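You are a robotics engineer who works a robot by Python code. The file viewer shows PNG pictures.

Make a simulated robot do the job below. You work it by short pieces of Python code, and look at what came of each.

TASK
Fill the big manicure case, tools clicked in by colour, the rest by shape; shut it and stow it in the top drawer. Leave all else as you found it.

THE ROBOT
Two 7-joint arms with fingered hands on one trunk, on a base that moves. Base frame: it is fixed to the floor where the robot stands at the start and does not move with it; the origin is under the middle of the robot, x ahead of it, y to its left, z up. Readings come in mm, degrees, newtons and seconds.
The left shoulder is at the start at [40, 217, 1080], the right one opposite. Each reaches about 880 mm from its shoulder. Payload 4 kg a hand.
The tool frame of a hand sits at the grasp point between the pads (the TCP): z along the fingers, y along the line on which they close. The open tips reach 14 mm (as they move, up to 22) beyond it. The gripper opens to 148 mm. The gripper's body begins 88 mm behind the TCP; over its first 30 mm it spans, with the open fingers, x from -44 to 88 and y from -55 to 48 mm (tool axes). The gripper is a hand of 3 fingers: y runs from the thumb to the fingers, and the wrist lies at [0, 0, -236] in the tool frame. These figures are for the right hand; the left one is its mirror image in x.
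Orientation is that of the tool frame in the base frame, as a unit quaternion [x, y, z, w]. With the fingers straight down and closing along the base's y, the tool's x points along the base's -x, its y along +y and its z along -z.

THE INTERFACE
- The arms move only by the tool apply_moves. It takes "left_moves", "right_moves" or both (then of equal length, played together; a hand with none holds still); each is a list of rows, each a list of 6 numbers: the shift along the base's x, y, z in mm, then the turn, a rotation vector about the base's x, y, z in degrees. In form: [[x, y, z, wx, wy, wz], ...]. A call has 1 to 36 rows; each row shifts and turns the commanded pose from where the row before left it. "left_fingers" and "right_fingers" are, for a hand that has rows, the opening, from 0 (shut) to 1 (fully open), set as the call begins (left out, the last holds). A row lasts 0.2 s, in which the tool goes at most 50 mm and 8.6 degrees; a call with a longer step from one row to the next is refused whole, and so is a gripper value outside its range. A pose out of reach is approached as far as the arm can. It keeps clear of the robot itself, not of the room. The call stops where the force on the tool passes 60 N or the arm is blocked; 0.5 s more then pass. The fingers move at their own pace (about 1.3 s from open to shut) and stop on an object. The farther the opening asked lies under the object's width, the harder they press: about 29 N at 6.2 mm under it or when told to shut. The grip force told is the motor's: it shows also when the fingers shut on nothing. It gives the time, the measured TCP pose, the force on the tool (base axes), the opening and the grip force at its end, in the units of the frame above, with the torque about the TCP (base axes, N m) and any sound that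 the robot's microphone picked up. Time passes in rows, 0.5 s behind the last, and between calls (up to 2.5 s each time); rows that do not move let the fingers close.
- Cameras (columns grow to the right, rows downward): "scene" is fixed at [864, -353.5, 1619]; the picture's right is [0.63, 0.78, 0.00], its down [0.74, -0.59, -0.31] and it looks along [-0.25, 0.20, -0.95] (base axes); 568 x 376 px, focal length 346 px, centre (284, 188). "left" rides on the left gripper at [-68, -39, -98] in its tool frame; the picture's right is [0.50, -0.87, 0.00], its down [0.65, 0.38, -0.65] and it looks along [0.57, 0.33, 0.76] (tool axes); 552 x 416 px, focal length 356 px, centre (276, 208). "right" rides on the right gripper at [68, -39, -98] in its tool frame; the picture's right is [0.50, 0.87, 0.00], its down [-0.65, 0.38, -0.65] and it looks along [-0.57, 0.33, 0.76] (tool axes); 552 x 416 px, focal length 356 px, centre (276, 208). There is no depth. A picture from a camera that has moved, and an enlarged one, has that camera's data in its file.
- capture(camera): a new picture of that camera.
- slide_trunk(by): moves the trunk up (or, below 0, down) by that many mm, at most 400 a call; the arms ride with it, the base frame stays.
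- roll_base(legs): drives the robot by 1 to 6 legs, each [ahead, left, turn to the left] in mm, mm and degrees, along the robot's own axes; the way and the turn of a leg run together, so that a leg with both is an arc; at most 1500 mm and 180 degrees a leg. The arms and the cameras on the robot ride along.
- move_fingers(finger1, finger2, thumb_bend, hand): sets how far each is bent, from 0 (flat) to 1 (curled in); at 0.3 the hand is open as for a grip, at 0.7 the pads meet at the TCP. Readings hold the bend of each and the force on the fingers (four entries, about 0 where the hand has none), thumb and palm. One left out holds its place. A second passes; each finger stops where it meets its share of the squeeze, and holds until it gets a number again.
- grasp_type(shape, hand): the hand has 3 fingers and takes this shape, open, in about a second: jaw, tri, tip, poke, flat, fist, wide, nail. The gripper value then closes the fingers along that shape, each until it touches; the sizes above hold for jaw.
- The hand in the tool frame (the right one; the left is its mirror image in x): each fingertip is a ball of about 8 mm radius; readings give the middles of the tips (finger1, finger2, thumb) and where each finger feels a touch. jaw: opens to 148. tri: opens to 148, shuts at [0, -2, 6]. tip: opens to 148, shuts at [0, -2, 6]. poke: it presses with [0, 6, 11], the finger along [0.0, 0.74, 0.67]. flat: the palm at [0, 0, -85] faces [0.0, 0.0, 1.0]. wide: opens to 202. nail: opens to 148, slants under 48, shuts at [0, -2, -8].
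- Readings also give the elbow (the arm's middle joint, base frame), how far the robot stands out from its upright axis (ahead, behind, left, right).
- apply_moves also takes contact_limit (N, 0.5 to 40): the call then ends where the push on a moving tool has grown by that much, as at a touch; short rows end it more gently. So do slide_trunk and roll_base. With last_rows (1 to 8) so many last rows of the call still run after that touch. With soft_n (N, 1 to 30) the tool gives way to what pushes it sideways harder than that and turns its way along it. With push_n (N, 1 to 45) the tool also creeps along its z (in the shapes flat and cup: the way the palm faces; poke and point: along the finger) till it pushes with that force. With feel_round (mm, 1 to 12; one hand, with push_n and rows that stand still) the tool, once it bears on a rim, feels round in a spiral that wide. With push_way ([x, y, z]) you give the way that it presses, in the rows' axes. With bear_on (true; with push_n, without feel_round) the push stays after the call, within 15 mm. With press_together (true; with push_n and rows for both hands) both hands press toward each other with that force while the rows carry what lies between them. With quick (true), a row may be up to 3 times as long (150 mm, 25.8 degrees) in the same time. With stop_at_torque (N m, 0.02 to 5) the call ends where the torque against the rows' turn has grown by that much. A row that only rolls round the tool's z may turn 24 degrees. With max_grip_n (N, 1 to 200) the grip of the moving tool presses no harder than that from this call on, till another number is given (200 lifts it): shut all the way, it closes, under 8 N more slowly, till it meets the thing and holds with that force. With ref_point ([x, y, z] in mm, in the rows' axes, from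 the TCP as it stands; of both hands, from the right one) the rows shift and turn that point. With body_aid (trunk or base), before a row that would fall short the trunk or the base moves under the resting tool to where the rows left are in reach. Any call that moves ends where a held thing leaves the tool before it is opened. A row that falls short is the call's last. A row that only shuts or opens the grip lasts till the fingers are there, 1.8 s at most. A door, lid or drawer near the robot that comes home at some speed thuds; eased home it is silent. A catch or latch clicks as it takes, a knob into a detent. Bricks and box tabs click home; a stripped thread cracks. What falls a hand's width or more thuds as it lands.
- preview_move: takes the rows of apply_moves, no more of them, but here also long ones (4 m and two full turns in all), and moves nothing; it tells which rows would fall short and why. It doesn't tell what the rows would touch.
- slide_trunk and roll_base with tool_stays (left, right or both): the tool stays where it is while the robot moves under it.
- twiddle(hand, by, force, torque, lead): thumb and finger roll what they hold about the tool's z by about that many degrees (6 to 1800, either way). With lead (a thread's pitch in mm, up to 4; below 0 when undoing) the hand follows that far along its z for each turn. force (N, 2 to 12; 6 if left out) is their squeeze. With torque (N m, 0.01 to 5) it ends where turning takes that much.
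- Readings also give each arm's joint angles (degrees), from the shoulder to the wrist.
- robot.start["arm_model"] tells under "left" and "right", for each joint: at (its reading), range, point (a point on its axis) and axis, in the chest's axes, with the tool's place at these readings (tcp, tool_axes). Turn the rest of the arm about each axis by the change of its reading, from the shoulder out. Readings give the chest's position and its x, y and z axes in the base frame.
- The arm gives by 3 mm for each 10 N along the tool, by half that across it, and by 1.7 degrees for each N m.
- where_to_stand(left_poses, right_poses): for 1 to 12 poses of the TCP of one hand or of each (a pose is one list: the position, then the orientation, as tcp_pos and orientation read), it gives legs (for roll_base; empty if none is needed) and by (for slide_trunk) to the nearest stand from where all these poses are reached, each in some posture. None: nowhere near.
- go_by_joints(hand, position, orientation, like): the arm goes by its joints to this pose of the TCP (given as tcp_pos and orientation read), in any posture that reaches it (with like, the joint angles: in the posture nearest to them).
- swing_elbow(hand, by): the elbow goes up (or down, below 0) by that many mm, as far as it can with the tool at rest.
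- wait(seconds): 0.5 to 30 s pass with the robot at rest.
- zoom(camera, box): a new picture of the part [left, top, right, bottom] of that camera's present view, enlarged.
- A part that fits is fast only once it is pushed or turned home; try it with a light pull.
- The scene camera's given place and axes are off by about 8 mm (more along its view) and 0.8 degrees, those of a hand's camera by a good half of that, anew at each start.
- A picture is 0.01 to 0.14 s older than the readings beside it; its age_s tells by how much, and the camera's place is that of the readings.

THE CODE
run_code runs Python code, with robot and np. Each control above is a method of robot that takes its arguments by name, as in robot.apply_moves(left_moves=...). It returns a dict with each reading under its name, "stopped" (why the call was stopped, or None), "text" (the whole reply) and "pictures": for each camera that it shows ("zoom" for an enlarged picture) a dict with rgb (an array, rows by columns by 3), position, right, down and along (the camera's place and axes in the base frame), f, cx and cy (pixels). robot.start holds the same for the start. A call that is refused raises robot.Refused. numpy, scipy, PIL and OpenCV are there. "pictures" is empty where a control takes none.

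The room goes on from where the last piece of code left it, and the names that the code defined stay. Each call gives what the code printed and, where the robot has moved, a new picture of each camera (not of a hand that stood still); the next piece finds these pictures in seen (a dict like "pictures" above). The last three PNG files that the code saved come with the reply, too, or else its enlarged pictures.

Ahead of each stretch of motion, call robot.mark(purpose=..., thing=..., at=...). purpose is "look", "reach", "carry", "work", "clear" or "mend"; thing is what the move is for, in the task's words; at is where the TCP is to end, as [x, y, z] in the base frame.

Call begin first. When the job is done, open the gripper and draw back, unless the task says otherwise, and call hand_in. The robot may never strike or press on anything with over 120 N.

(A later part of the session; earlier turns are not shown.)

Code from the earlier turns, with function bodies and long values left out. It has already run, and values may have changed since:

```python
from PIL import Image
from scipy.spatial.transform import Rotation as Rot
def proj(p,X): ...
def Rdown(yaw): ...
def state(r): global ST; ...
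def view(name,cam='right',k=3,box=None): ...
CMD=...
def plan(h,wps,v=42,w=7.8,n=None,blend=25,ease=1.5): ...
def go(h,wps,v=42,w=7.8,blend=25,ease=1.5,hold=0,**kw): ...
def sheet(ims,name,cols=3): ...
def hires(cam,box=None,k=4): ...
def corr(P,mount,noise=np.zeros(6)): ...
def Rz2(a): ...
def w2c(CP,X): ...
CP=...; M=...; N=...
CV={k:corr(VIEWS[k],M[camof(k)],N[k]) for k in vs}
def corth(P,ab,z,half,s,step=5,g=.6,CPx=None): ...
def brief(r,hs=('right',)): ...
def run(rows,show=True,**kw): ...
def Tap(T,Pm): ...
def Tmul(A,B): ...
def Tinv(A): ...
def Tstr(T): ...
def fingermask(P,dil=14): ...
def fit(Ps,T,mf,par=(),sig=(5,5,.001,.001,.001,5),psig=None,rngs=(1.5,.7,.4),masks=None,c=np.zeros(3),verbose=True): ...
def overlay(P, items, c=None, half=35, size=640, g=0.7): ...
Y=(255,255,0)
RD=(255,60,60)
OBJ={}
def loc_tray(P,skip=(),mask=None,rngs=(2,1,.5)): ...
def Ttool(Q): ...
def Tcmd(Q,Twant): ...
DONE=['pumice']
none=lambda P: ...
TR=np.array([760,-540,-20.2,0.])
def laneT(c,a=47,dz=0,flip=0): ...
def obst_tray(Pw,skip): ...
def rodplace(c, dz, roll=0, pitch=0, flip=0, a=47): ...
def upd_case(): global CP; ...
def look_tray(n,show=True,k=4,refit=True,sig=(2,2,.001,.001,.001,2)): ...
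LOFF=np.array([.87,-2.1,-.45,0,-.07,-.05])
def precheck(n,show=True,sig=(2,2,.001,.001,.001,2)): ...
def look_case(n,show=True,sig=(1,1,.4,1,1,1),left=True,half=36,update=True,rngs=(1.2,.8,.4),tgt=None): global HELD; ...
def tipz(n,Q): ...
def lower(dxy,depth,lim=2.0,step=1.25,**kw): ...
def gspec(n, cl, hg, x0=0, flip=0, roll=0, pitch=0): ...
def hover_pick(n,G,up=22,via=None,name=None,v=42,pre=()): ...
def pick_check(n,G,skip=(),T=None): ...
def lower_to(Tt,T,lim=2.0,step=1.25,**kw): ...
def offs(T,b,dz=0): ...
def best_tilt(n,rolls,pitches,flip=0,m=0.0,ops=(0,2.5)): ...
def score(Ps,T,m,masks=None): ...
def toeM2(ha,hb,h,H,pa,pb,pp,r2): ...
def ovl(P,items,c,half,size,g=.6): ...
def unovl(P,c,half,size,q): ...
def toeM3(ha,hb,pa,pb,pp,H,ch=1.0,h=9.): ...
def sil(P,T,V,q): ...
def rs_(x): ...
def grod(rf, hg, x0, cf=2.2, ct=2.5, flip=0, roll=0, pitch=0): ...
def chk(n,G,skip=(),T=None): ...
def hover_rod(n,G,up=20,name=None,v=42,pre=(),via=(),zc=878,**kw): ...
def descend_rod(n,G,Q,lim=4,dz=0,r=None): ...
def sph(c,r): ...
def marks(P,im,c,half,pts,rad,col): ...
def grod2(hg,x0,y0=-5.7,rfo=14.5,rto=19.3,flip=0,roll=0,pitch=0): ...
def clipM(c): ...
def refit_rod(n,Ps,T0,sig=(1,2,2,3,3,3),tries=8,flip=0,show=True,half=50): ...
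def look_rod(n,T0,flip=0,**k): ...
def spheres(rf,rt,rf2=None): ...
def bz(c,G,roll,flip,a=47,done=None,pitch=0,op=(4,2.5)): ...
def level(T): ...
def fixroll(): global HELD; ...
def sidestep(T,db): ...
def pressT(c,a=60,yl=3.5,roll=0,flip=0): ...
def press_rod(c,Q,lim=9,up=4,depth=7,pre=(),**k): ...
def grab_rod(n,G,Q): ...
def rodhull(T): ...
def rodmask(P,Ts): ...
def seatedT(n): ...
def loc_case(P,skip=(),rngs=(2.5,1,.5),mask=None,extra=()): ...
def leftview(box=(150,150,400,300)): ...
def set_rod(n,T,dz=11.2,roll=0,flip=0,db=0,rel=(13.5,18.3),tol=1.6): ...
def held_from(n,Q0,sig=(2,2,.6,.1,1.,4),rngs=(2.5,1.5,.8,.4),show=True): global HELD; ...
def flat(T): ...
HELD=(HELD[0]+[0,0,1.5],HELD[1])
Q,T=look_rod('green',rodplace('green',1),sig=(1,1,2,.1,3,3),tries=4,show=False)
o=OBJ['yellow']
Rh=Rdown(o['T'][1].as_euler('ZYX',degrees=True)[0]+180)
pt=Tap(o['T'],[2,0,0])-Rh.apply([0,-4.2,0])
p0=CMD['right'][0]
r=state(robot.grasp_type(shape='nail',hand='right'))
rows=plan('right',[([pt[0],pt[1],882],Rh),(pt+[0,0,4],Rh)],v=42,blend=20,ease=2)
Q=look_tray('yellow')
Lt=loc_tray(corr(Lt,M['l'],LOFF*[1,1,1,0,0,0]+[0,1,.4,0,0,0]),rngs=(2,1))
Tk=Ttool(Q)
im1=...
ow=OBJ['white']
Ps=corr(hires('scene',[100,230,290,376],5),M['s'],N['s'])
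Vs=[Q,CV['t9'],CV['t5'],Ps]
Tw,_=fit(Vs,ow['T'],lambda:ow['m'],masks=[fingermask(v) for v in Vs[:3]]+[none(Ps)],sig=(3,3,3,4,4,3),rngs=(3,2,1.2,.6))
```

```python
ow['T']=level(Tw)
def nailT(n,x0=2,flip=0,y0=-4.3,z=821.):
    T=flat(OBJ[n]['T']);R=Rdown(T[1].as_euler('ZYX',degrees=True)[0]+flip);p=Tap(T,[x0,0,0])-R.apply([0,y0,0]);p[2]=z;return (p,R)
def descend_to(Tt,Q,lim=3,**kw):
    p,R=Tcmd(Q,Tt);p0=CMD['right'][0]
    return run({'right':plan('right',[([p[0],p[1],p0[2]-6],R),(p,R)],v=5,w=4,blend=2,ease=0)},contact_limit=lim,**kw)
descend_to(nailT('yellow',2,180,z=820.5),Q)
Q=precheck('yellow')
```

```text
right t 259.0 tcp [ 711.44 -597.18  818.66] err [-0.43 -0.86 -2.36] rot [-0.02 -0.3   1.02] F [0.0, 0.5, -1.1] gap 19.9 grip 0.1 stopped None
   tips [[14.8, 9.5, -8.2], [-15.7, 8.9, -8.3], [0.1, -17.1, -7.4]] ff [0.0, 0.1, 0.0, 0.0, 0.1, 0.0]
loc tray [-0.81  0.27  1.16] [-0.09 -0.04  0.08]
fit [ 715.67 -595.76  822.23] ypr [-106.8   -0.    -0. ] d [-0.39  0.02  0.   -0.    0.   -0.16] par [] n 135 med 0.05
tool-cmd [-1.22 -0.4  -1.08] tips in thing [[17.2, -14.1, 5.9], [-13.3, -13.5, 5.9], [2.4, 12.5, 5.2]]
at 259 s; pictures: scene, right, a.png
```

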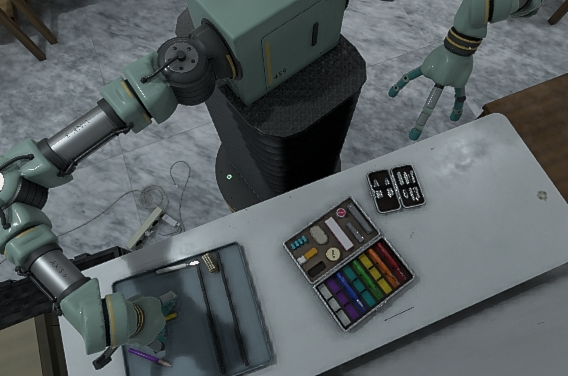

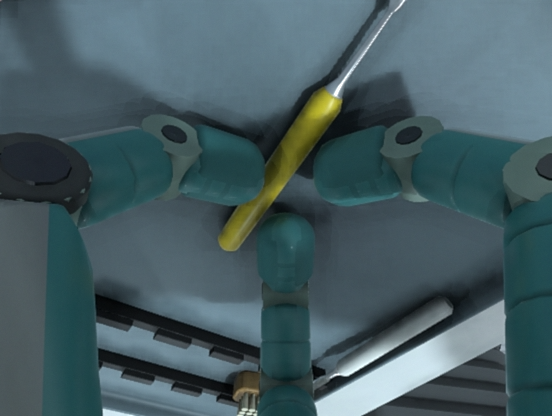

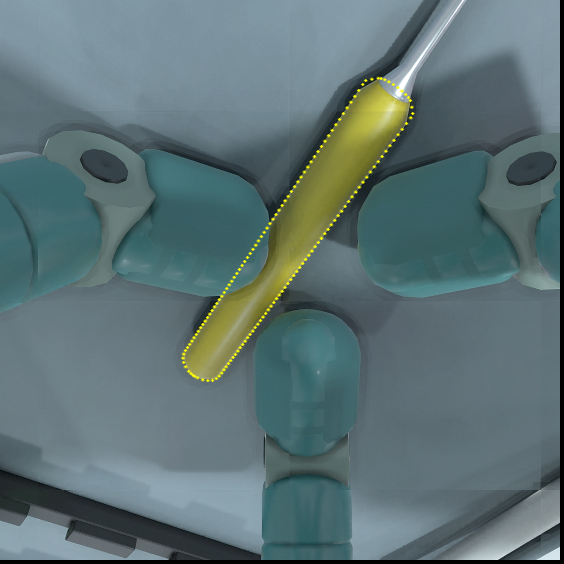

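```python
Z=lambda k:np.zeros((k,6))
r=run({'right':Z(4)},push_n=3)
print('F',r['right_contact_force'])
r=run({'right':Z(5)},push_n=3,right_fingers=0.,max_grip_n=5)
P=view('t',k=4);Q=loc_tray(corr(P,M['r']),skip=['yellow']);Q=held_from('yellow',Q,sig=(2,2,2,.1,2,4))
```

```text
right t 260.3 tcp [ 711.28 -596.57  815.2 ] err [0. 0. 0.] rot [0. 0. 0.] F [-0.14, 0.01, -0.32] gap 19.9 grip 0.0 stopped None
   tips [[14.8, 9.5, -8.2], [-15.7, 8.9, -8.3], [0.1, -17.1, -7.4]] ff [0.0, 0.0, 0.0, 0.0, 0.1, 0.0]
F [0.1, -0.3, 0.9]
right t 262.4 tcp [ 710.92 -596.62  815.04] err [0. 0. 0.] rot [-0.03 -0.07 -0.02] F [-0.07, -0.1, 2.44] gap 6.2 grip 4.9 stopped None
   tips [[7.0, 5.4, -7.8], [-7.3, 4.3, -7.9], [0.5, -14.3, -8.3]] ff [5.6, 6.3, 0.0, 0.0, 7.2, 0.0]
  >> right_touch: [[3.2, 2.0, -2.7], [-2.7, 1.6, -2.8], [-0.6, -8.0, -5.8]]
loc tray [ 0.01 -0.23  0.97] [-0.06  0.04  0.11]
fit [ 716.72 -595.61  822.2 ] ypr [-106.99   -1.08   -3.46] d [ 1.04  0.15 -0.03 -0.02  3.62 -0.22] par [] n 100 med 0.05
in tool [-2.62 -5.09 -6.1 ] ypr [  0.3    0.85 180.  ] tips in thing [[9.7, -10.4, 1.6], [-4.6, -9.4, 1.9], [3.1, 9.2, 2.2]]
at 262 s; pictures: scene, right, a.png
```

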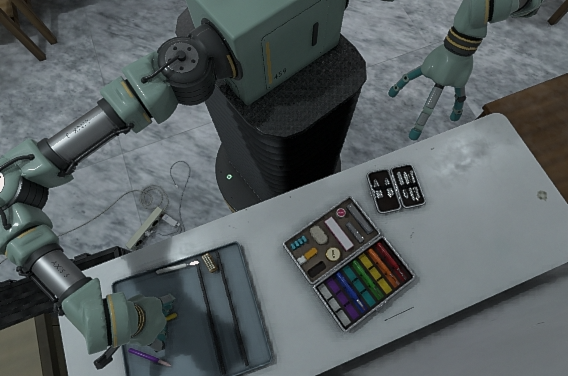

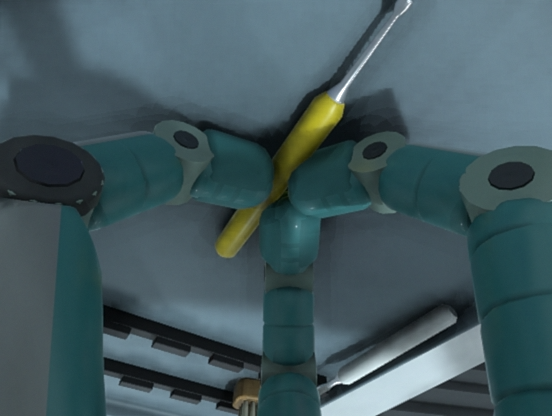

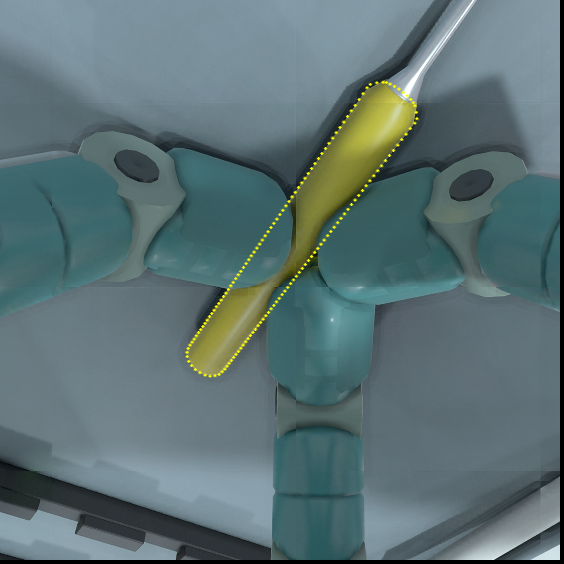

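```python
def carry2(n,Tt,Q,name,off,zc=872,lift=(5,8,8),v=36,via=(),slow=7):
    want=Tmul(Tt,Tinv(HELD));now=Ttool(Q);p0,R0_=CMD['right'];p=want[0]-off;R=(want[1]*now[1].inv())*R0_
    robot.mark(purpose='carry',thing=name,at=p.tolist());keep=CMD['right'];CMD['right']=[p0+[0,0,sum(lift)],R0_]
    rows=plan('right',[([p0[0],p0[1],zc],None),*via,([p[0],p[1],zc],R),(p+[0,0,slow],R)],v=v,blend=20,ease=2);CMD['right']=keep
    rows=np.r_[[[0,0,l,0,0,0] for l in lift],rows,[[0,0,-slow*f,0,0,0] for f in(.45,.33,.22)]]
    r=run({'right':rows});OBJ[n]['on']=1 if r['stopped'] else 0;return r
Tt=rodplace('yellow',17)
r=carry2('yellow',Tt,Q,'yellow tool',off=np.array([0,-1.5,0.]),zc=866)
if not r['stopped']:
    Q,T=look_case('yellow',sig=(1.5,1.5,2,.1,2,2),rngs=(2.5,1.2,.8,.4),half=45,tgt=Tt)
```

```text
right t 268.2 tcp [ 924.51 -163.31  832.67] err [ 0.31  1.48 -0.43] rot [ 0.13 -0.13 -0.27] F [0.3, 0.7, -0.3] gap 5.6 grip 5.6 stopped None
   tips [[7.0, 5.4, -7.8], [-7.3, 4.3, -7.9], [0.5, -14.3, -8.3]] ff [5.8, 6.8, 0.1, 0.0, 6.0, 0.0]
  >> right_touch: [[4.0, 2.5, -2.2], [-2.9, 1.8, -2.8], [-0.2, -9.0, -3.8]]
loc case [ 1.18 -1.98 -1.22] [ 0.07  0.03 -0.05] n 325 med 0.02
tool-cmd [ 1.56 -0.67 -1.63]
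loc case [ 1.25 -1.44  0.08] [ 0.04 -0.27 -0.01] n 121 med 0.07
carried [ 1.49  0.94 15.35] ypr [-0.09 -0.21 -0.01] 
seen    [ 0.71  0.37 13.22] ypr [-0.62  0.59 -0.07]
target  [ 0.  0. 17.] ypr [0. 0. 0.]
at 268 s; pictures: scene, right, a.png
```

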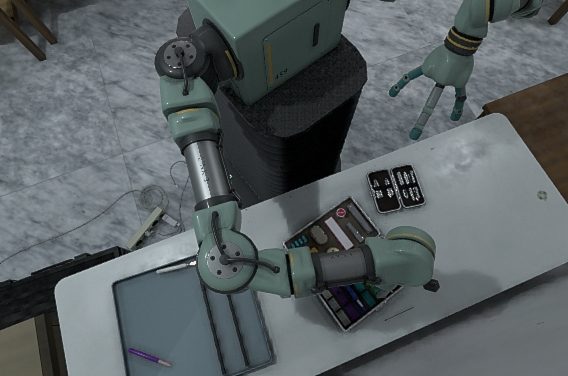

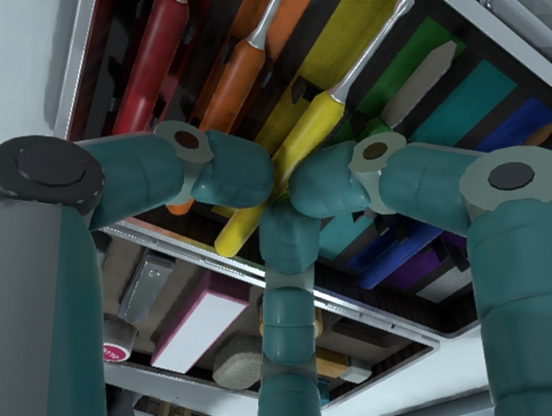

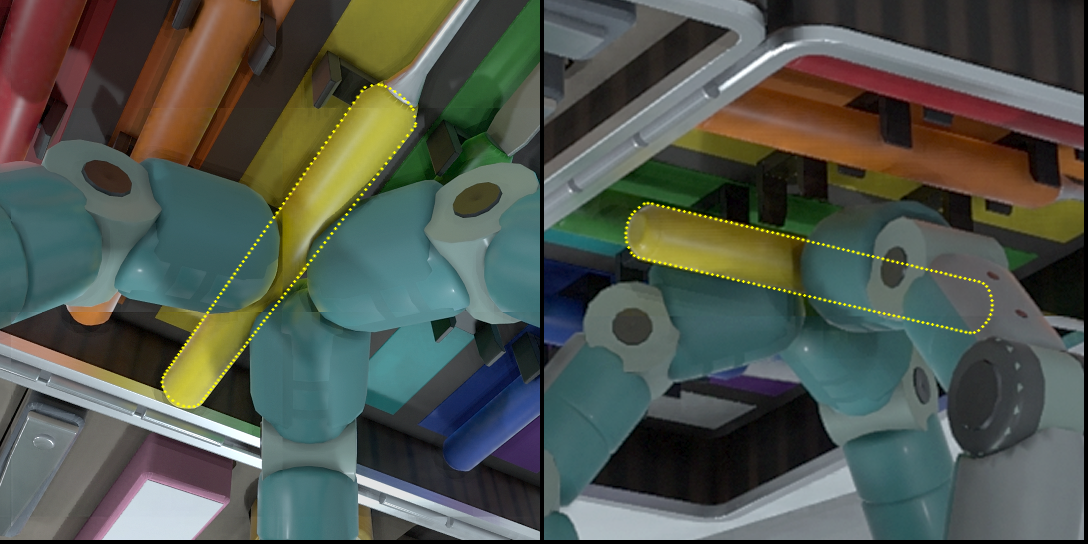

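```python
def leftview(box=(150,150,400,300)):
    L=view('lx','left',k=5,box=list(box));L=corr(L,M['l'],LOFF*[1,1,1,0,0,0]+[-.2,.9,.2,-.02,-.04,.03]);L['sig']=np.array([.35,.35,.35,.03,.03,.03])
    return loc_case(L,mask=fingermask(L,4),skip=DONE,rngs=(1.5,1,.6))
Q,T=look_case('yellow',sig=(1.5,1.5,2,.1,2,2),rngs=(2,1.2,.8,.4),half=45,tgt=Tt,show=False)
Tt=rodplace('yellow',10.8);lower_to(Tt,T,lim=1.5,step=1.0)
Q,T=look_case('yellow',sig=(1,1,1,.1,2,2),rngs=(1.2,.8,.4),half=45,tgt=Tt)
```

```text
loc case [ 1.18 -1.98 -1.22] [ 0.07  0.03 -0.05] n 326 med 0.03
tool-cmd [ 1.57 -0.67 -1.64]
loc case [-0.54 -0.64  0.33] [ 0.02 -0.01  0.03] n 154 med 0.04
carried [ 0.71  0.37 13.22] ypr [-0.62  0.59 -0.07] 
seen    [ 0.32  0.44 13.93] ypr [-0.29  0.68 -0.08]
target  [ 0.  0. 17.] ypr [0. 0. 0.]
lower [-0.27 -0.4  -3.09  0.04 -0.68  0.29]
right t 269.5 tcp [ 922.88 -165.08  829.62] err [-1.05  0.11 -0.39] rot [-0.22  0.2  -0.61] F [0.7, 0.7, -0.6] gap 5.6 grip 4.8 stopped None
   tips [[7.0, 5.4, -7.8], [-7.3, 4.3, -7.9], [0.5, -14.3, -8.3]] ff [5.9, 6.8, 0.0, 0.0, 6.1, 0.1]
  >> right_touch: [[2.5, 3.2, -2.2], [-2.8, 2.3, -2.8], [0.5, -8.9, -4.4]]
loc case [-1.23 -1.28 -1.79] [ 0.1   0.04 -0.12] n 313 med 0.04
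tool-cmd [-2.15 -1.47 -2.16]
loc case [-0.56 -0.64  0.36] [ 0.02 -0.01  0.03] n 158 med 0.04
carried [-3.61 -1.   10.26] ypr [-0.27  0.29 -0.4 ] 
seen    [-3.25 -0.84 10.62] ypr [-0.12 -0.46 -0.35]
target  [ 0.   0.  10.8] ypr [0. 0. 0.]
at 269 s; pictures: scene, right, a.png
```

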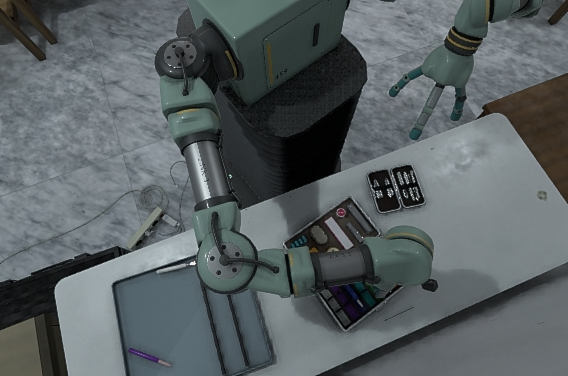

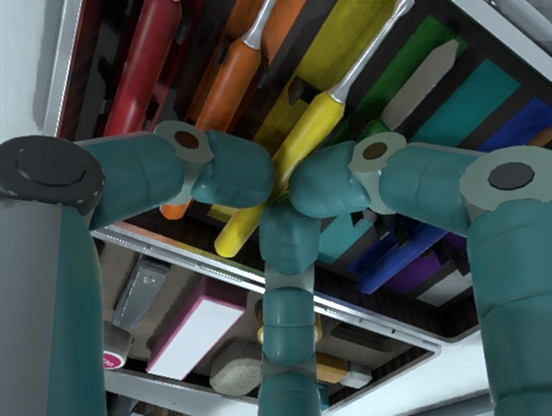

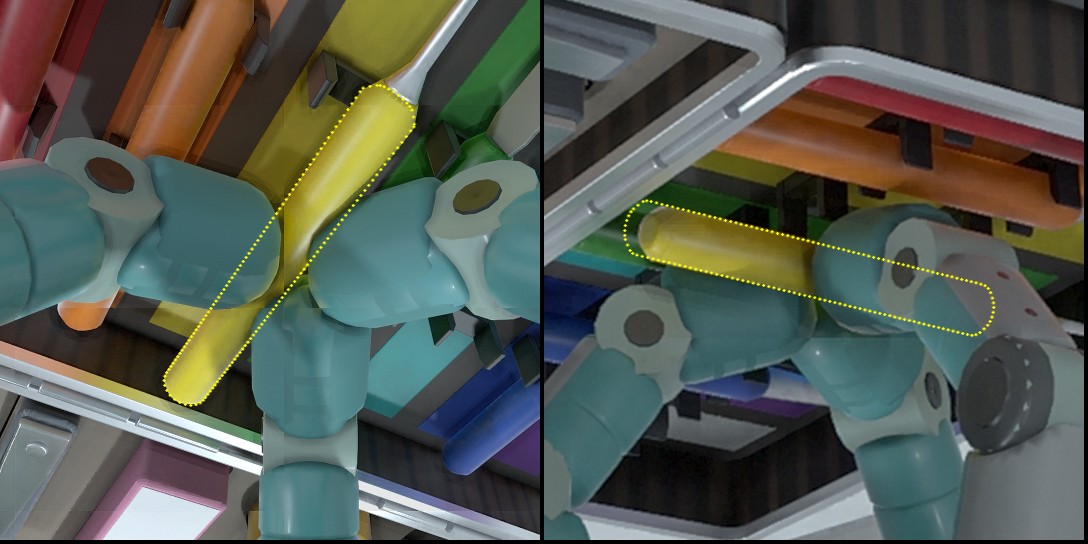

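```python
robot.mark(purpose='work',thing='yellow tool',at=CMD['right'][0].tolist())
run({'right':[[0,.5,0,0,0,0],[0,0,0,0,0,0]]},right_fingers=15/148)
Q,T=look_rod('yellow',rodplace('yellow',1.2),sig=(2,2,3,.1,3,3),tries=6)
```

```text
right t 270.6 tcp [ 923.74 -163.85  828.07] err [-0.19  0.84 -1.94] rot [-0.31  0.2  -0.52] F [-0.1, -0.2, -0.5] gap 16.0 grip 0.0 stopped None
   tips [[13.5, 7.7, -7.3], [-13.4, 7.8, -8.0], [0.1, -15.1, -7.6]] ff [0.1, 0.0, 0.0, 0.0, 0.0, 0.0]
loc case [ 1.61 -1.74 -0.87] [ 0.03 -0.01  0.  ] n 404 med 0.04
loc case [-0.57 -0.39  0.3 ] [ 0.03 -0.01  0.04] n 126 med 0.05
239 [ 0.26 -1.02 -0.37] ypr [-0.1   1.49 -0.05]
238 [ 0.07 -1.03 -0.39] ypr [ 0.01  1.37 -0.14]
at 271 s; pictures: scene, right, a.png
```

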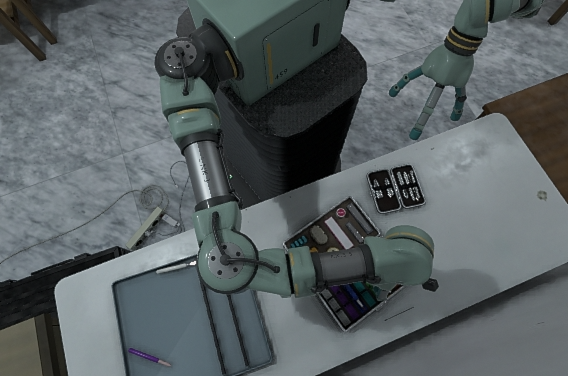

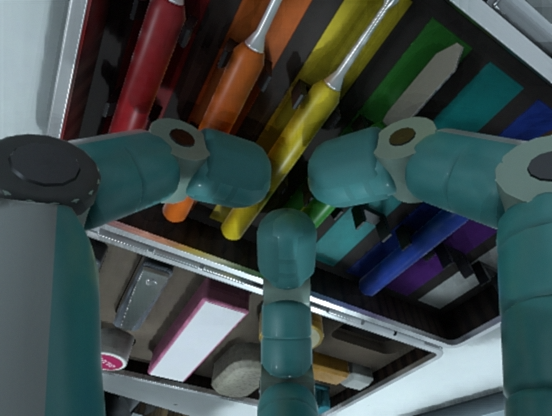

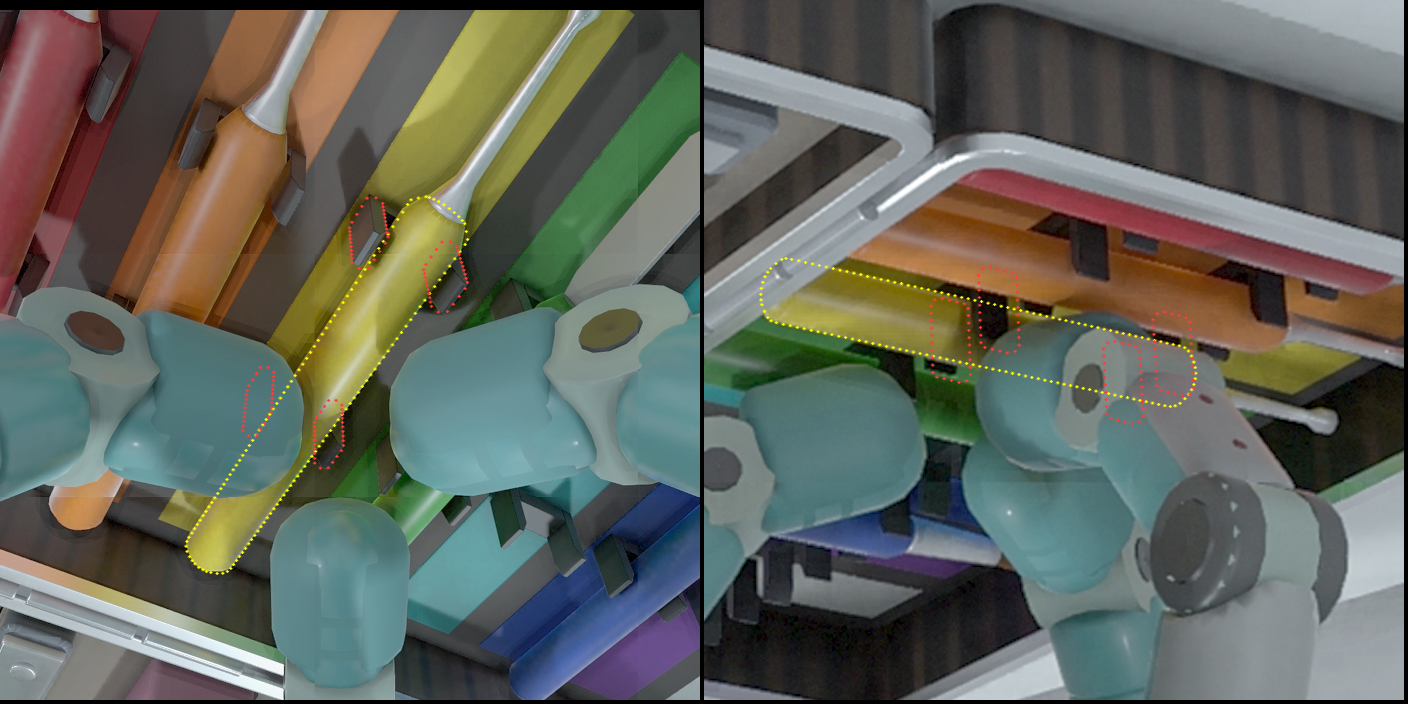

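```python
def pressN(c,a=60,yl=0.,roll=0,flip=0):
    R=Rot.from_rotvec(np.radians(roll)*np.r_[Rz2(CP[2])[:,0],0])*Rdown(CP[2]+flip)
    return (laneT(c,a,1.1+4.5)[0]-R.apply([0,yl,-1.9]),R)
def press_nail(c,Q,lim=9,up=2.5,depth=7,**k):
    p,Rc=Tcmd(Q,pressN(c,**k));p0=CMD['right'][0]
    robot.mark(purpose='work',thing=c+' tool',at=p.tolist());z1=max(p0[2]+up,p[2]+3.5)
    rows=plan('right',[([p0[0],p0[1],z1],None),([p[0],p[1],z1],Rc),(p+[0,0,1.5],Rc)],v=5,w=5,blend=2,ease=0)
    rows=np.r_[rows,[[0,0,-1.5,0,0,0]]*int(np.ceil((depth+1.5)/1.5))]
    return run({'right':rows},right_fingers=0.,contact_limit=lim,max_grip_n=8)
r=press_nail('yellow',Q,flip=180)
Q,T=look_rod('yellow',rodplace('yellow',1),sig=(1,1,2,.1,3,3),tries=3,show=False)
Image.fromarray(overlay(Q,[(T,OBJ['yellow']['m'],Y)],Tap(T,[12,0,0]),55,600)).save('a.png')
```

```text
right t 273.2 tcp [ 934.73 -160.81  826.63] err [0. 0. 0.] rot [-0.21  0.29 -0.33] F [-1.2, 0.2, 2.3] gap 0.0 grip 8.4 stopped stopped in row 9 (right hand): the force on the tool changed by as much as was asked; the commanded pose now lies on the row's line, as far along as the tool got
   tips [[7.4, 3.3, -8.0], [-7.1, 3.9, -8.5], [0.2, -5.3, -8.0]] ff [0.1, 0.1, 0.0, 0.0, 0.1, 0.0]
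  >> heard: snap
  >> stopped in row 9 (right hand): the force on the tool changed by as much as was asked; the commanded pose now lies on the row's line, as far along as the tool got
loc case [ 0.54 -1.24 -1.72] [ 0.02 -0.01 -0.05] n 374 med 0.04
loc case [-0.65 -0.42  0.27] [ 0.03 -0.01  0.04] n 136 med 0.04
193 [-0.01 -0.25  0.63] ypr [-0.14  1.09  0.13]
192 [-0.09 -0.24  0.63] ypr [-0.08  1.01 -0.02]
at 273 s; pictures: scene, right, a.png
```

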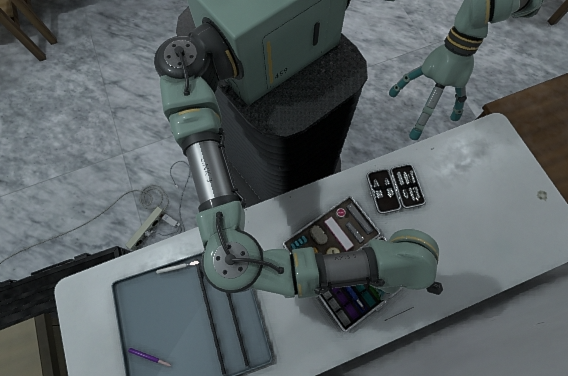

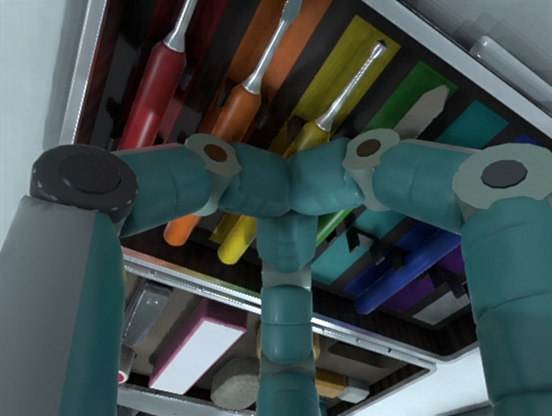

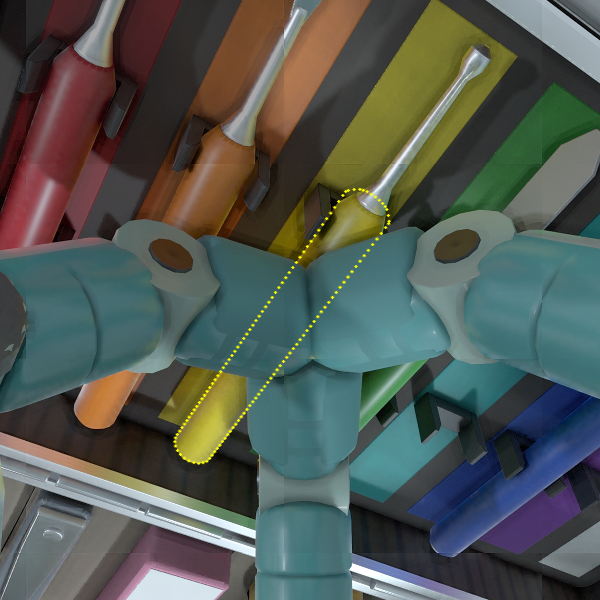

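```python
DONE.append('yellow');OBJ['yellow']['on']=0
def sphN(rf,rt):
    out=[]
    for k,(ang,r_) in enumerate(((30,rf),(150,rf),(-90,rt))):
        e=np.array([np.cos(np.radians(ang)),np.sin(np.radians(ang)),0]);t=np.array([-e[1],e[0],0]);zt=np.array([0,0,1.])
        ch=[(r_,-9.4),(r_+24.5,-19),(r_+42,-47)];P=[]
        for (a,b),(c,d) in zip(ch,ch[1:]):
            for s in np.linspace(0,1,13):
                for w in(-2.5,2.5): P.append(e*(a+(c-a)*s)+zt*(b+(d-b)*s)+t*w)
        out.append(np.array(P))
    return out
def clearN(Tt,rf,rt,f,arg):
    out=[]
    for P in sphN(rf,rt):
        o=f(Tap(Tt,P),arg);o.pop('floor') if f is obst_tray else None;n=min(o,key=lambda k:o[k].min());out.append((round(float(o[n].min()-7.5),1),n))
    return out
# refit teal and purple from the pictures so far
for n in('teal','purple'):
    ob=OBJ[n];ob['m']=OBJ['yellow']['m'];Vs=[CV['t11']]+[v for k,v in CV.items() if k not in('t11','s') and 40<proj(v,ob['T'][0])[0]<v['rgb'].shape[1]-40 and 40<proj(v,ob['T'][0])[1]<v['rgb'].shape[0]-40 and 30<(ob['T'][0]-v['position'])@v['along'] and np.linalg.norm(ob['T'][0]-v['position'])<330]
    T0_=flat(ob['T']);T0_[0][2]=822.3;print(n,len(Vs))
    ob['T'],_=fit(Vs,T0_,lambda:ob['m'],masks=[none(v) if n=='teal' else fingermask(v) for v in Vs],sig=(2,2,.1,.01,.01,2),rngs=(1.5,1,.6,.4));print(w2c(TR,Tap(ob['T'],np.array([[-34,0,0],[0,0,0],[34,0,0],[63,0,0.]]))))
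for fl in(0,180):
    for x0 in(2,8): print('purple',fl,x0,clearN(nailT('purple',x0,fl,z=816),17.5,17.5,obst_tray,['purple']))
im=corth(CV['t11'],[115,-95],826,(25,60),8,5,CPx=TR)
im2=corth(CV['t12'],[-125,-5],826,(25,60),8,5,CPx=TR)
sheet([im,im2],'a.png',1)
```

```text
teal 7
fit [ 837.46 -656.97  822.56] ypr [-113.32    0.      0.  ] d [-0.02 -0.67  0.26  0.   -0.    0.29] par [] n 770 med 0.14
[[ 112.52  -50.93]
 [ 110.68  -84.88]
 [ 108.83 -118.83]
 [ 107.25 -147.78]]
purple 6
fit [ 752.15 -660.5   822.08] ypr [33.32  0.   -0.  ] d [-0.07 -0.03 -0.22 -0.    0.    0.13] par [] n 470 med 0.05
[[  11.62 -144.98]
 [  31.83 -117.65]
 [  52.05  -90.31]
 [  69.29  -66.99]]
purple 0 2 [(18.6, 'rim'), (53.1, 'rim'), (11.3, 'rim')]
purple 0 8 [(23.1, 'rim'), (57.9, 'rim'), (15.7, 'rim')]
purple 180 2 [(23.4, 'teal'), (-0.5, 'rim'), (39.3, 'rim')]
purple 180 8 [(20.5, 'teal'), (1.3, 'rim'), (44.1, 'rim')]
at 273 s; pictures: a.png
```

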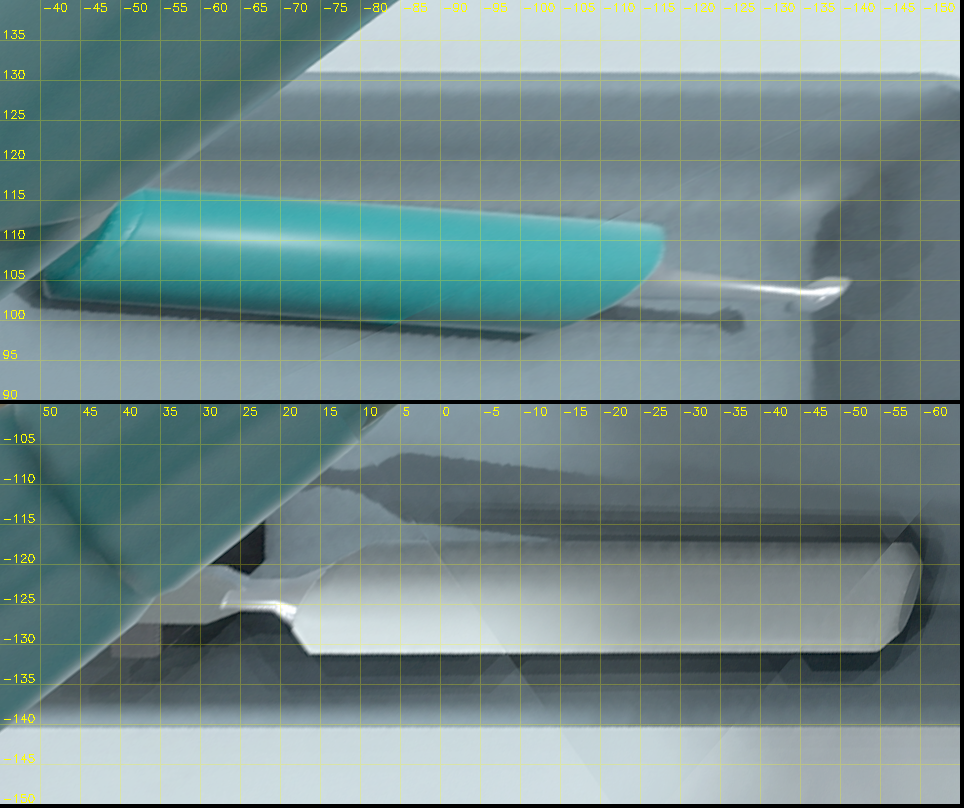

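```python
def hover_nail(n,Tt,zh=842,zc=872,off=np.array([-.5,-.5,-1.]),gap=19,via=()):
    p=Tt[0]-off;p0=CMD['right'][0];robot.mark(purpose='reach',thing=n+' tool',at=p.tolist())
    rows=plan('right',[([p0[0],p0[1],zc],None),*via,([p[0],p[1],zc],Tt[1]),([p[0],p[1],zh+4],Tt[1])],v=42,blend=20,ease=2)
    return run({'right':np.r_[rows,[[0,0,-2.5,0,0,0],[0,0,-1.5,0,0,0]]]},right_fingers=gap/148)
Tn=nailT('purple',6,180,z=816)
hover_nail('purple',Tn,zc=866)
upd_case();Q=look_tray('purple');CV['t13']=Q
```

```text
right t 277.9 tcp [ 758.5  -660.65  840.14] err [-1.53 -0.36 -1.86] rot [ 0.02 -0.05 -0.24] F [-0.1, 0.4, 0.3] gap 17.6 grip 0.1 stopped None
   tips [[14.5, 8.7, -7.6], [-15.3, 7.9, -8.3], [0.7, -17.7, -7.8]] ff [0.0, 0.1, 0.0, 0.1, 0.0, 0.1]
case [ 872.73 -193.06   -3.81] moved [-0.02 -0.01  0.01] n 367 med 0.05
loc tray [0.85 0.74 0.4 ] [-0.01  0.04 -0.05]
tool-cmd [-0.55  0.38 -1.5 ]
fit [ 752.13 -660.51  822.08] ypr [33.28  0.   -0.  ] d [-0.02 -0.01 -0.   -0.    0.   -0.04] par [] n 98 med 0.04
at 278 s; pictures: scene, right, a.png
```

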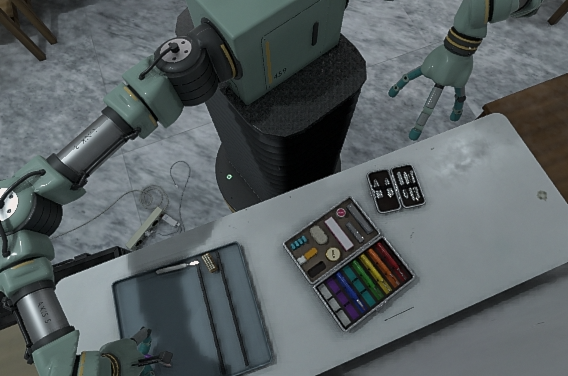

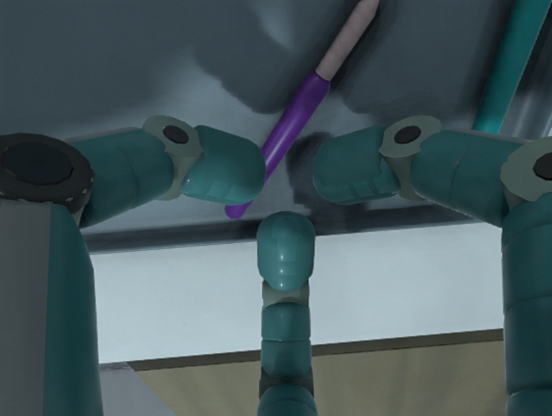

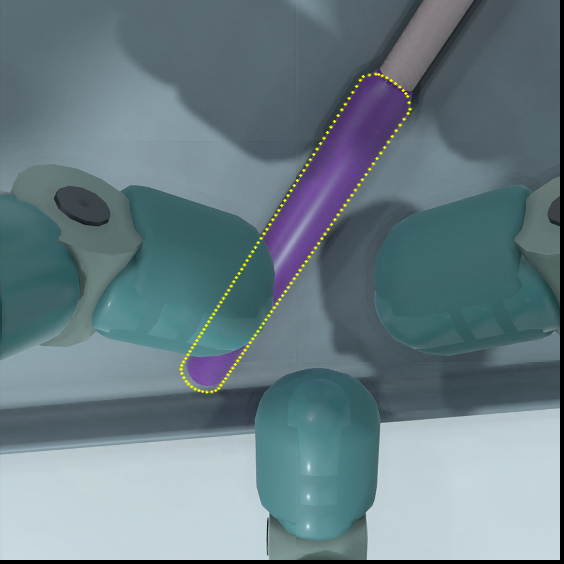

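```python
def descend_floor(Tt,Q,lim=2,extra=2.5):
    p,R=Tcmd(Q,Tt);p0=CMD['right'][0]
    rows=plan('right',[([p[0],p[1],p0[2]-6],R),(p+[0,0,2],R)],v=5,w=4,blend=2,ease=0)
    return run({'right':np.r_[rows,[[0,0,-(2+extra)/4,0,0,0]]*4]},contact_limit=lim)
descend_floor(nailT('purple',6,180,y0=-4.6,z=816),Q)
Q=look_tray('purple',refit=False);print(Ttool(Q)[0],Tap(Tinv(OBJ['purple']['T']),Tap(Ttool(Q),np.array(ST['right_fingertips']))).round(1).tolist())
```

```text
right t 280.0 tcp [ 759.08 -661.53  818.84] err [0. 0. 0.] rot [-0.01 -0.12 -0.45] F [0.2, 0.1, 1.0] gap 18.2 grip 0.0 stopped stopped in row 8 (right hand): the force on the tool changed by as much as was asked; the commanded pose now lies on the row's line, as far along as the tool got
   tips [[14.5, 8.7, -7.6], [-15.4, 8.8, -7.8], [0.7, -17.7, -7.8]] ff [0.1, 0.4, 0.0, 0.0, 0.0, 0.1]
  >> right_touch: [-, [-35.4, 20.9, -5.7], -]
  >> stopped in row 8 (right hand): the force on the tool changed by as much as was asked; the commanded pose now lies on the row's line, as far along as the tool got
loc tray [-0.85  0.12 -0.39] [-0.   -0.03  0.  ]
tool-cmd [-0.91  0.13 -0.38]
fit [ 752.2  -660.47  822.08] ypr [33.27  0.   -0.  ] d [ 0.06  0.04  0.    0.    0.   -0.01] par [] n 121 med 0.02
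[ 758.17 -661.4   818.46] [[19.0, -12.8, 4.0], [-10.9, -12.8, 4.2], [5.3, 13.6, 4.2]]
at 280 s; pictures: scene, right, a.png
```

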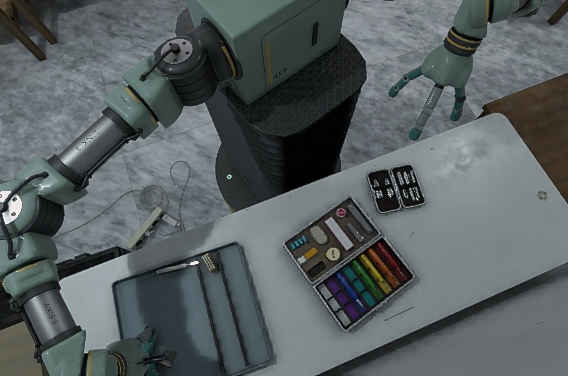

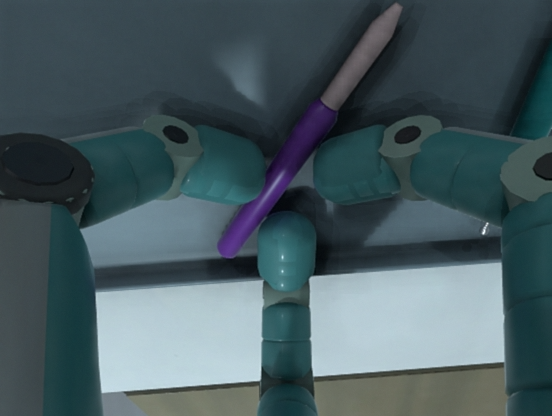

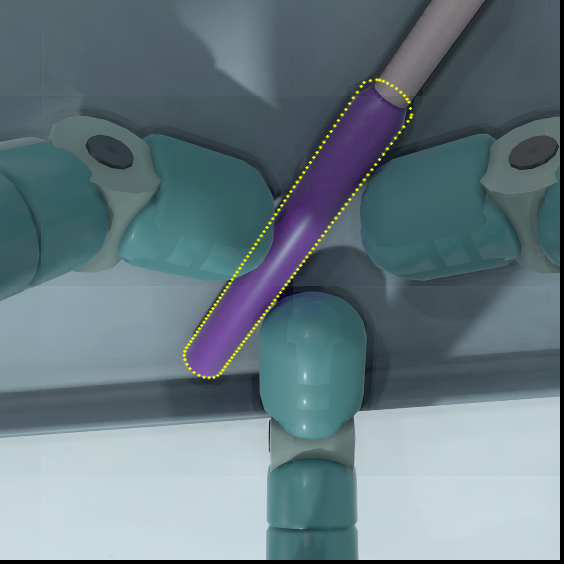

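```python
def sphN(rf,rt):
    out=[]
    for k,(ang,r_) in enumerate(((30,rf),(150,rf),(-90,rt))):
        e=np.array([np.cos(np.radians(ang)),np.sin(np.radians(ang)),0]);t=np.array([-e[1],e[0],0]);zt=np.array([0,0,1.])
        ch=[(r_,-9.4),(r_+24.5,-15.7),(r_+42,-45)];P=[]
        for (a,b),(c,d) in zip(ch,ch[1:]):
            for s in np.linspace(0,1,13):
                for w in(-2.5,2.5): P.append(e*(a+(c-a)*s)+zt*(b+(d-b)*s)+t*w)
        out.append(np.array(P))
    return out
Tk=Ttool(Q);print('now',clearN(Tk,17.7,17.7,obst_tray,['purple']))
ex=OBJ['purple']['T'][1].apply([1,0,0]);eb=np.r_[Rz2(TR[2])[:,1],0]
for s1,s2 in((4,2),(6,1.5),(8,1.5),(10,1.5)):
    print(s1,s2,clearN((Tk[0]+ex*s1+eb*s2-[0,0,2.6],Tk[1]),16,16,obst_tray,['purple']))
```

```text
now [(21.8, 'teal'), (0.0, 'rim'), (41.7, 'rim')]
4 2 [(20.1, 'teal'), (0.2, 'rim'), (45.9, 'rim')]
6 1.5 [(19.1, 'teal'), (1.0, 'rim'), (47.0, 'rim')]
8 1.5 [(18.1, 'teal'), (2.3, 'rim'), (48.6, 'rim')]
10 1.5 [(17.1, 'teal'), (3.6, 'rim'), (50.2, 'rim')]
at 280 s; pictures: none, as the robot has not moved
```

```python
d=ex*6.5+eb*1.2
r=run({'right':[np.r_[d*.5+[0,0,.3],0,0,0],np.r_[d*.5+[0,0,-.6],0,0,0]]+[[0,0,-1.1,0,0,0]]*4},contact_limit=2.5,right_fingers=15/148)
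tch=r.get('right_touch');print(tch)
Q=look_tray('purple',refit=True);print(Ttool(Q)[0],Tap(Tinv(OBJ['purple']['T']),Tap(Ttool(Q),np.array(ST['right_fingertips']))).round(1).tolist())
```

```text
right t 281.3 tcp [ 766.38 -656.42  818.12] err [-0.06 -0.7  -2.19] rot [ 0.07 -0.15 -0.41] F [2.2, -2.3, 6.1] gap 15.3 grip 0.1 stopped stopped in row 4 (right hand): the force on the tool changed by as much as was asked; the commanded pose now lies on the row's line, as far along as the tool got
   tips [[13.2, 9.5, -8.1], [-11.7, 8.4, -9.5], [0.1, -14.7, -7.7]] ff [2.5, 4.2, 0.0, 0.0, 0.0, 0.1]
  >> right_touch: [[10.6, 1.9, 0.1], [-8.3, 2.1, -1.4], -]
  >> stopped in row 4 (right hand): the force on the tool changed by as much as was asked; the commanded pose now lies on the row's line, as far along as the tool got
[[10.6, 1.9, 0.1], [-8.3, 2.1, -1.4], None]
loc tray [ 0.28 -1.78 -0.34] [ 0.03 -0.01 -0.08]
tool-cmd [-0.36 -2.48 -3.59]
fit [ 752.38 -659.73  822.08] ypr [31.52  0.   -0.  ] d [ 0.25  0.78 -0.   -0.    0.   -1.76] par [] n 117 med 0.06
[ 766.08 -658.2   816.72] [[25.9, -15.0, 2.8], [1.0, -14.6, 4.2], [12.2, 8.9, 2.3]]
at 282 s; pictures: scene, right, a.png
```

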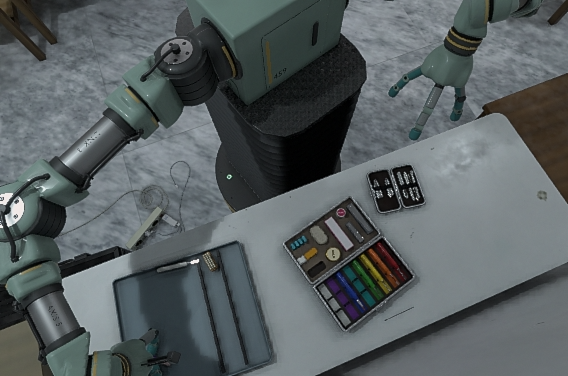

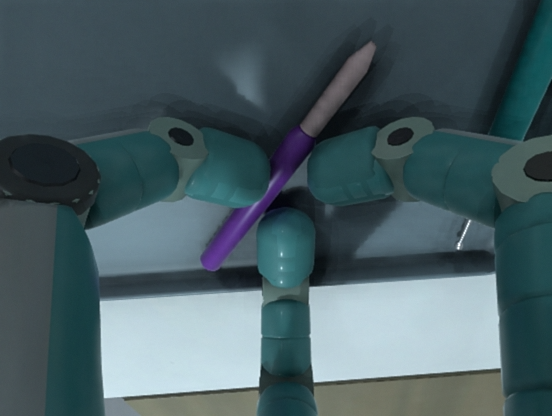

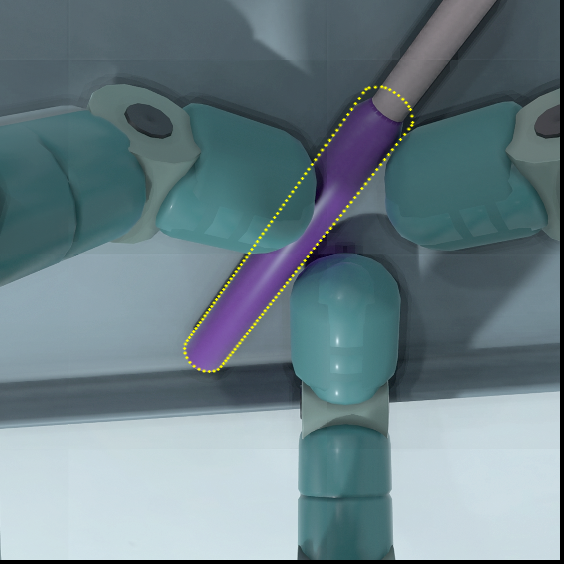

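```python
r=run({'right':Z(5)},push_n=3,right_fingers=0.,max_grip_n=5)
P=view('t',k=4);Q=loc_tray(corr(P,M['r']),skip=['purple']);Q=held_from('purple',Q,sig=(2,2,1,.1,1,4))
```

```text
right t 284.2 tcp [ 765.43 -656.29  817.78] err [0. 0. 0.] rot [ 0.1  -0.16 -0.38] F [-0.25, 0.12, 3.0] gap 6.1 grip 4.6 stopped None
   tips [[7.5, 4.6, -7.9], [-6.5, 5.9, -8.0], [0.1, -14.7, -7.7]] ff [5.2, 5.0, 0.0, 0.0, 7.9, 0.1]
  >> right_touch: [[2.5, 0.7, -1.9], [-2.9, 1.2, -1.8], [0.0, -10.2, -1.1]]
loc tray [ 0.62 -0.27  0.51] [ 0.02  0.02 -0.01]
fit [ 751.45 -660.24  822.24] ypr [33.06  0.28  0.17] d [-0.94 -0.51  0.16 -0.    0.32  1.54] par [] n 96 med 0.03
in tool [-14.26  -4.94  -3.96] ypr [  0.03  -0.37 180.  ] tips in thing [[21.7, -9.5, 4.1], [7.7, -10.8, 4.1], [14.3, 9.8, 3.8]]
at 284 s; pictures: scene, right, a.png
```

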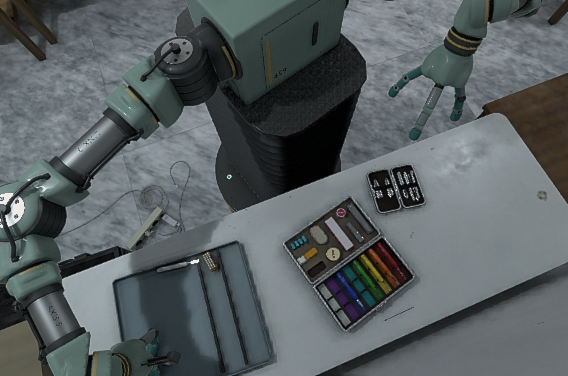

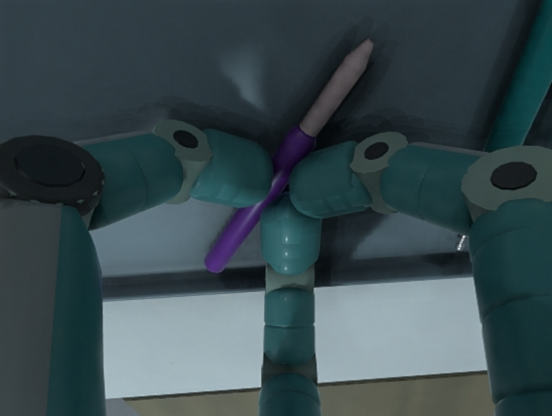

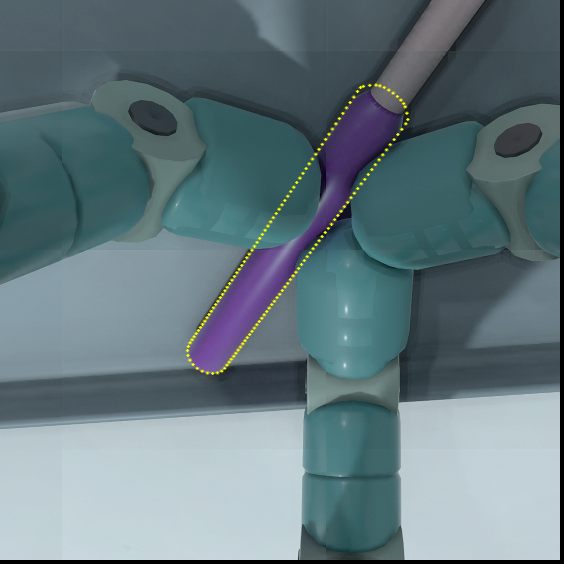

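```python
robot.mark(purpose='carry',thing='purple tool',at=(rodplace('purple',11)[0]).tolist())
r=run({'right':[[0,0,5,0,0,0],[0,0,8,0,0,0]]})
P=view('g',k=4);Q=loc_tray(corr(P,M['r']),skip=['purple']);o=OBJ['purple'];T0_=Tmul(Ttool(Q),HELD)
T,_=fit([Q],T0_,lambda:o['m'],masks=[fingermask(Q)],sig=(1,1,1,.1,3,3),rngs=(1.5,.8,.4));print('in tool',Tstr(Tmul(Tinv(Ttool(Q)),T)))
Image.fromarray(overlay(Q,[(T0_,o['m'],Y)],Tap(T,[8,0,0]),55,600)).save('a.png')
```

```text
right t 285.3 tcp [ 764.95 -656.49  829.04] err [-0.48 -0.21 -1.74] rot [ 0.14 -0.14 -0.43] F [0.0, 0.5, -0.2] gap 5.8 grip 5.7 stopped None
   tips [[7.5, 4.6, -7.9], [-6.5, 5.9, -8.0], [-0.3, -15.0, -7.7]] ff [5.1, 4.9, 0.0, 0.0, 7.6, 0.0]
  >> right_touch: [[3.1, -0.2, -1.6], [-3.2, 0.9, -2.2], [-0.2, -9.3, -1.4]]
loc tray [0.29 0.06 0.04] [-0.    0.01 -0.  ]
fit [ 750.61 -659.69  833.  ] ypr [32.96  0.49  0.2 ] d [ 0.01  0.38 -0.01 -0.    0.26 -0.05] par [] n 91 med 0.06
in tool [-14.04  -5.25  -3.95] ypr [   0.08   -0.59 -179.86]
at 285 s; pictures: scene, right, a.png
```

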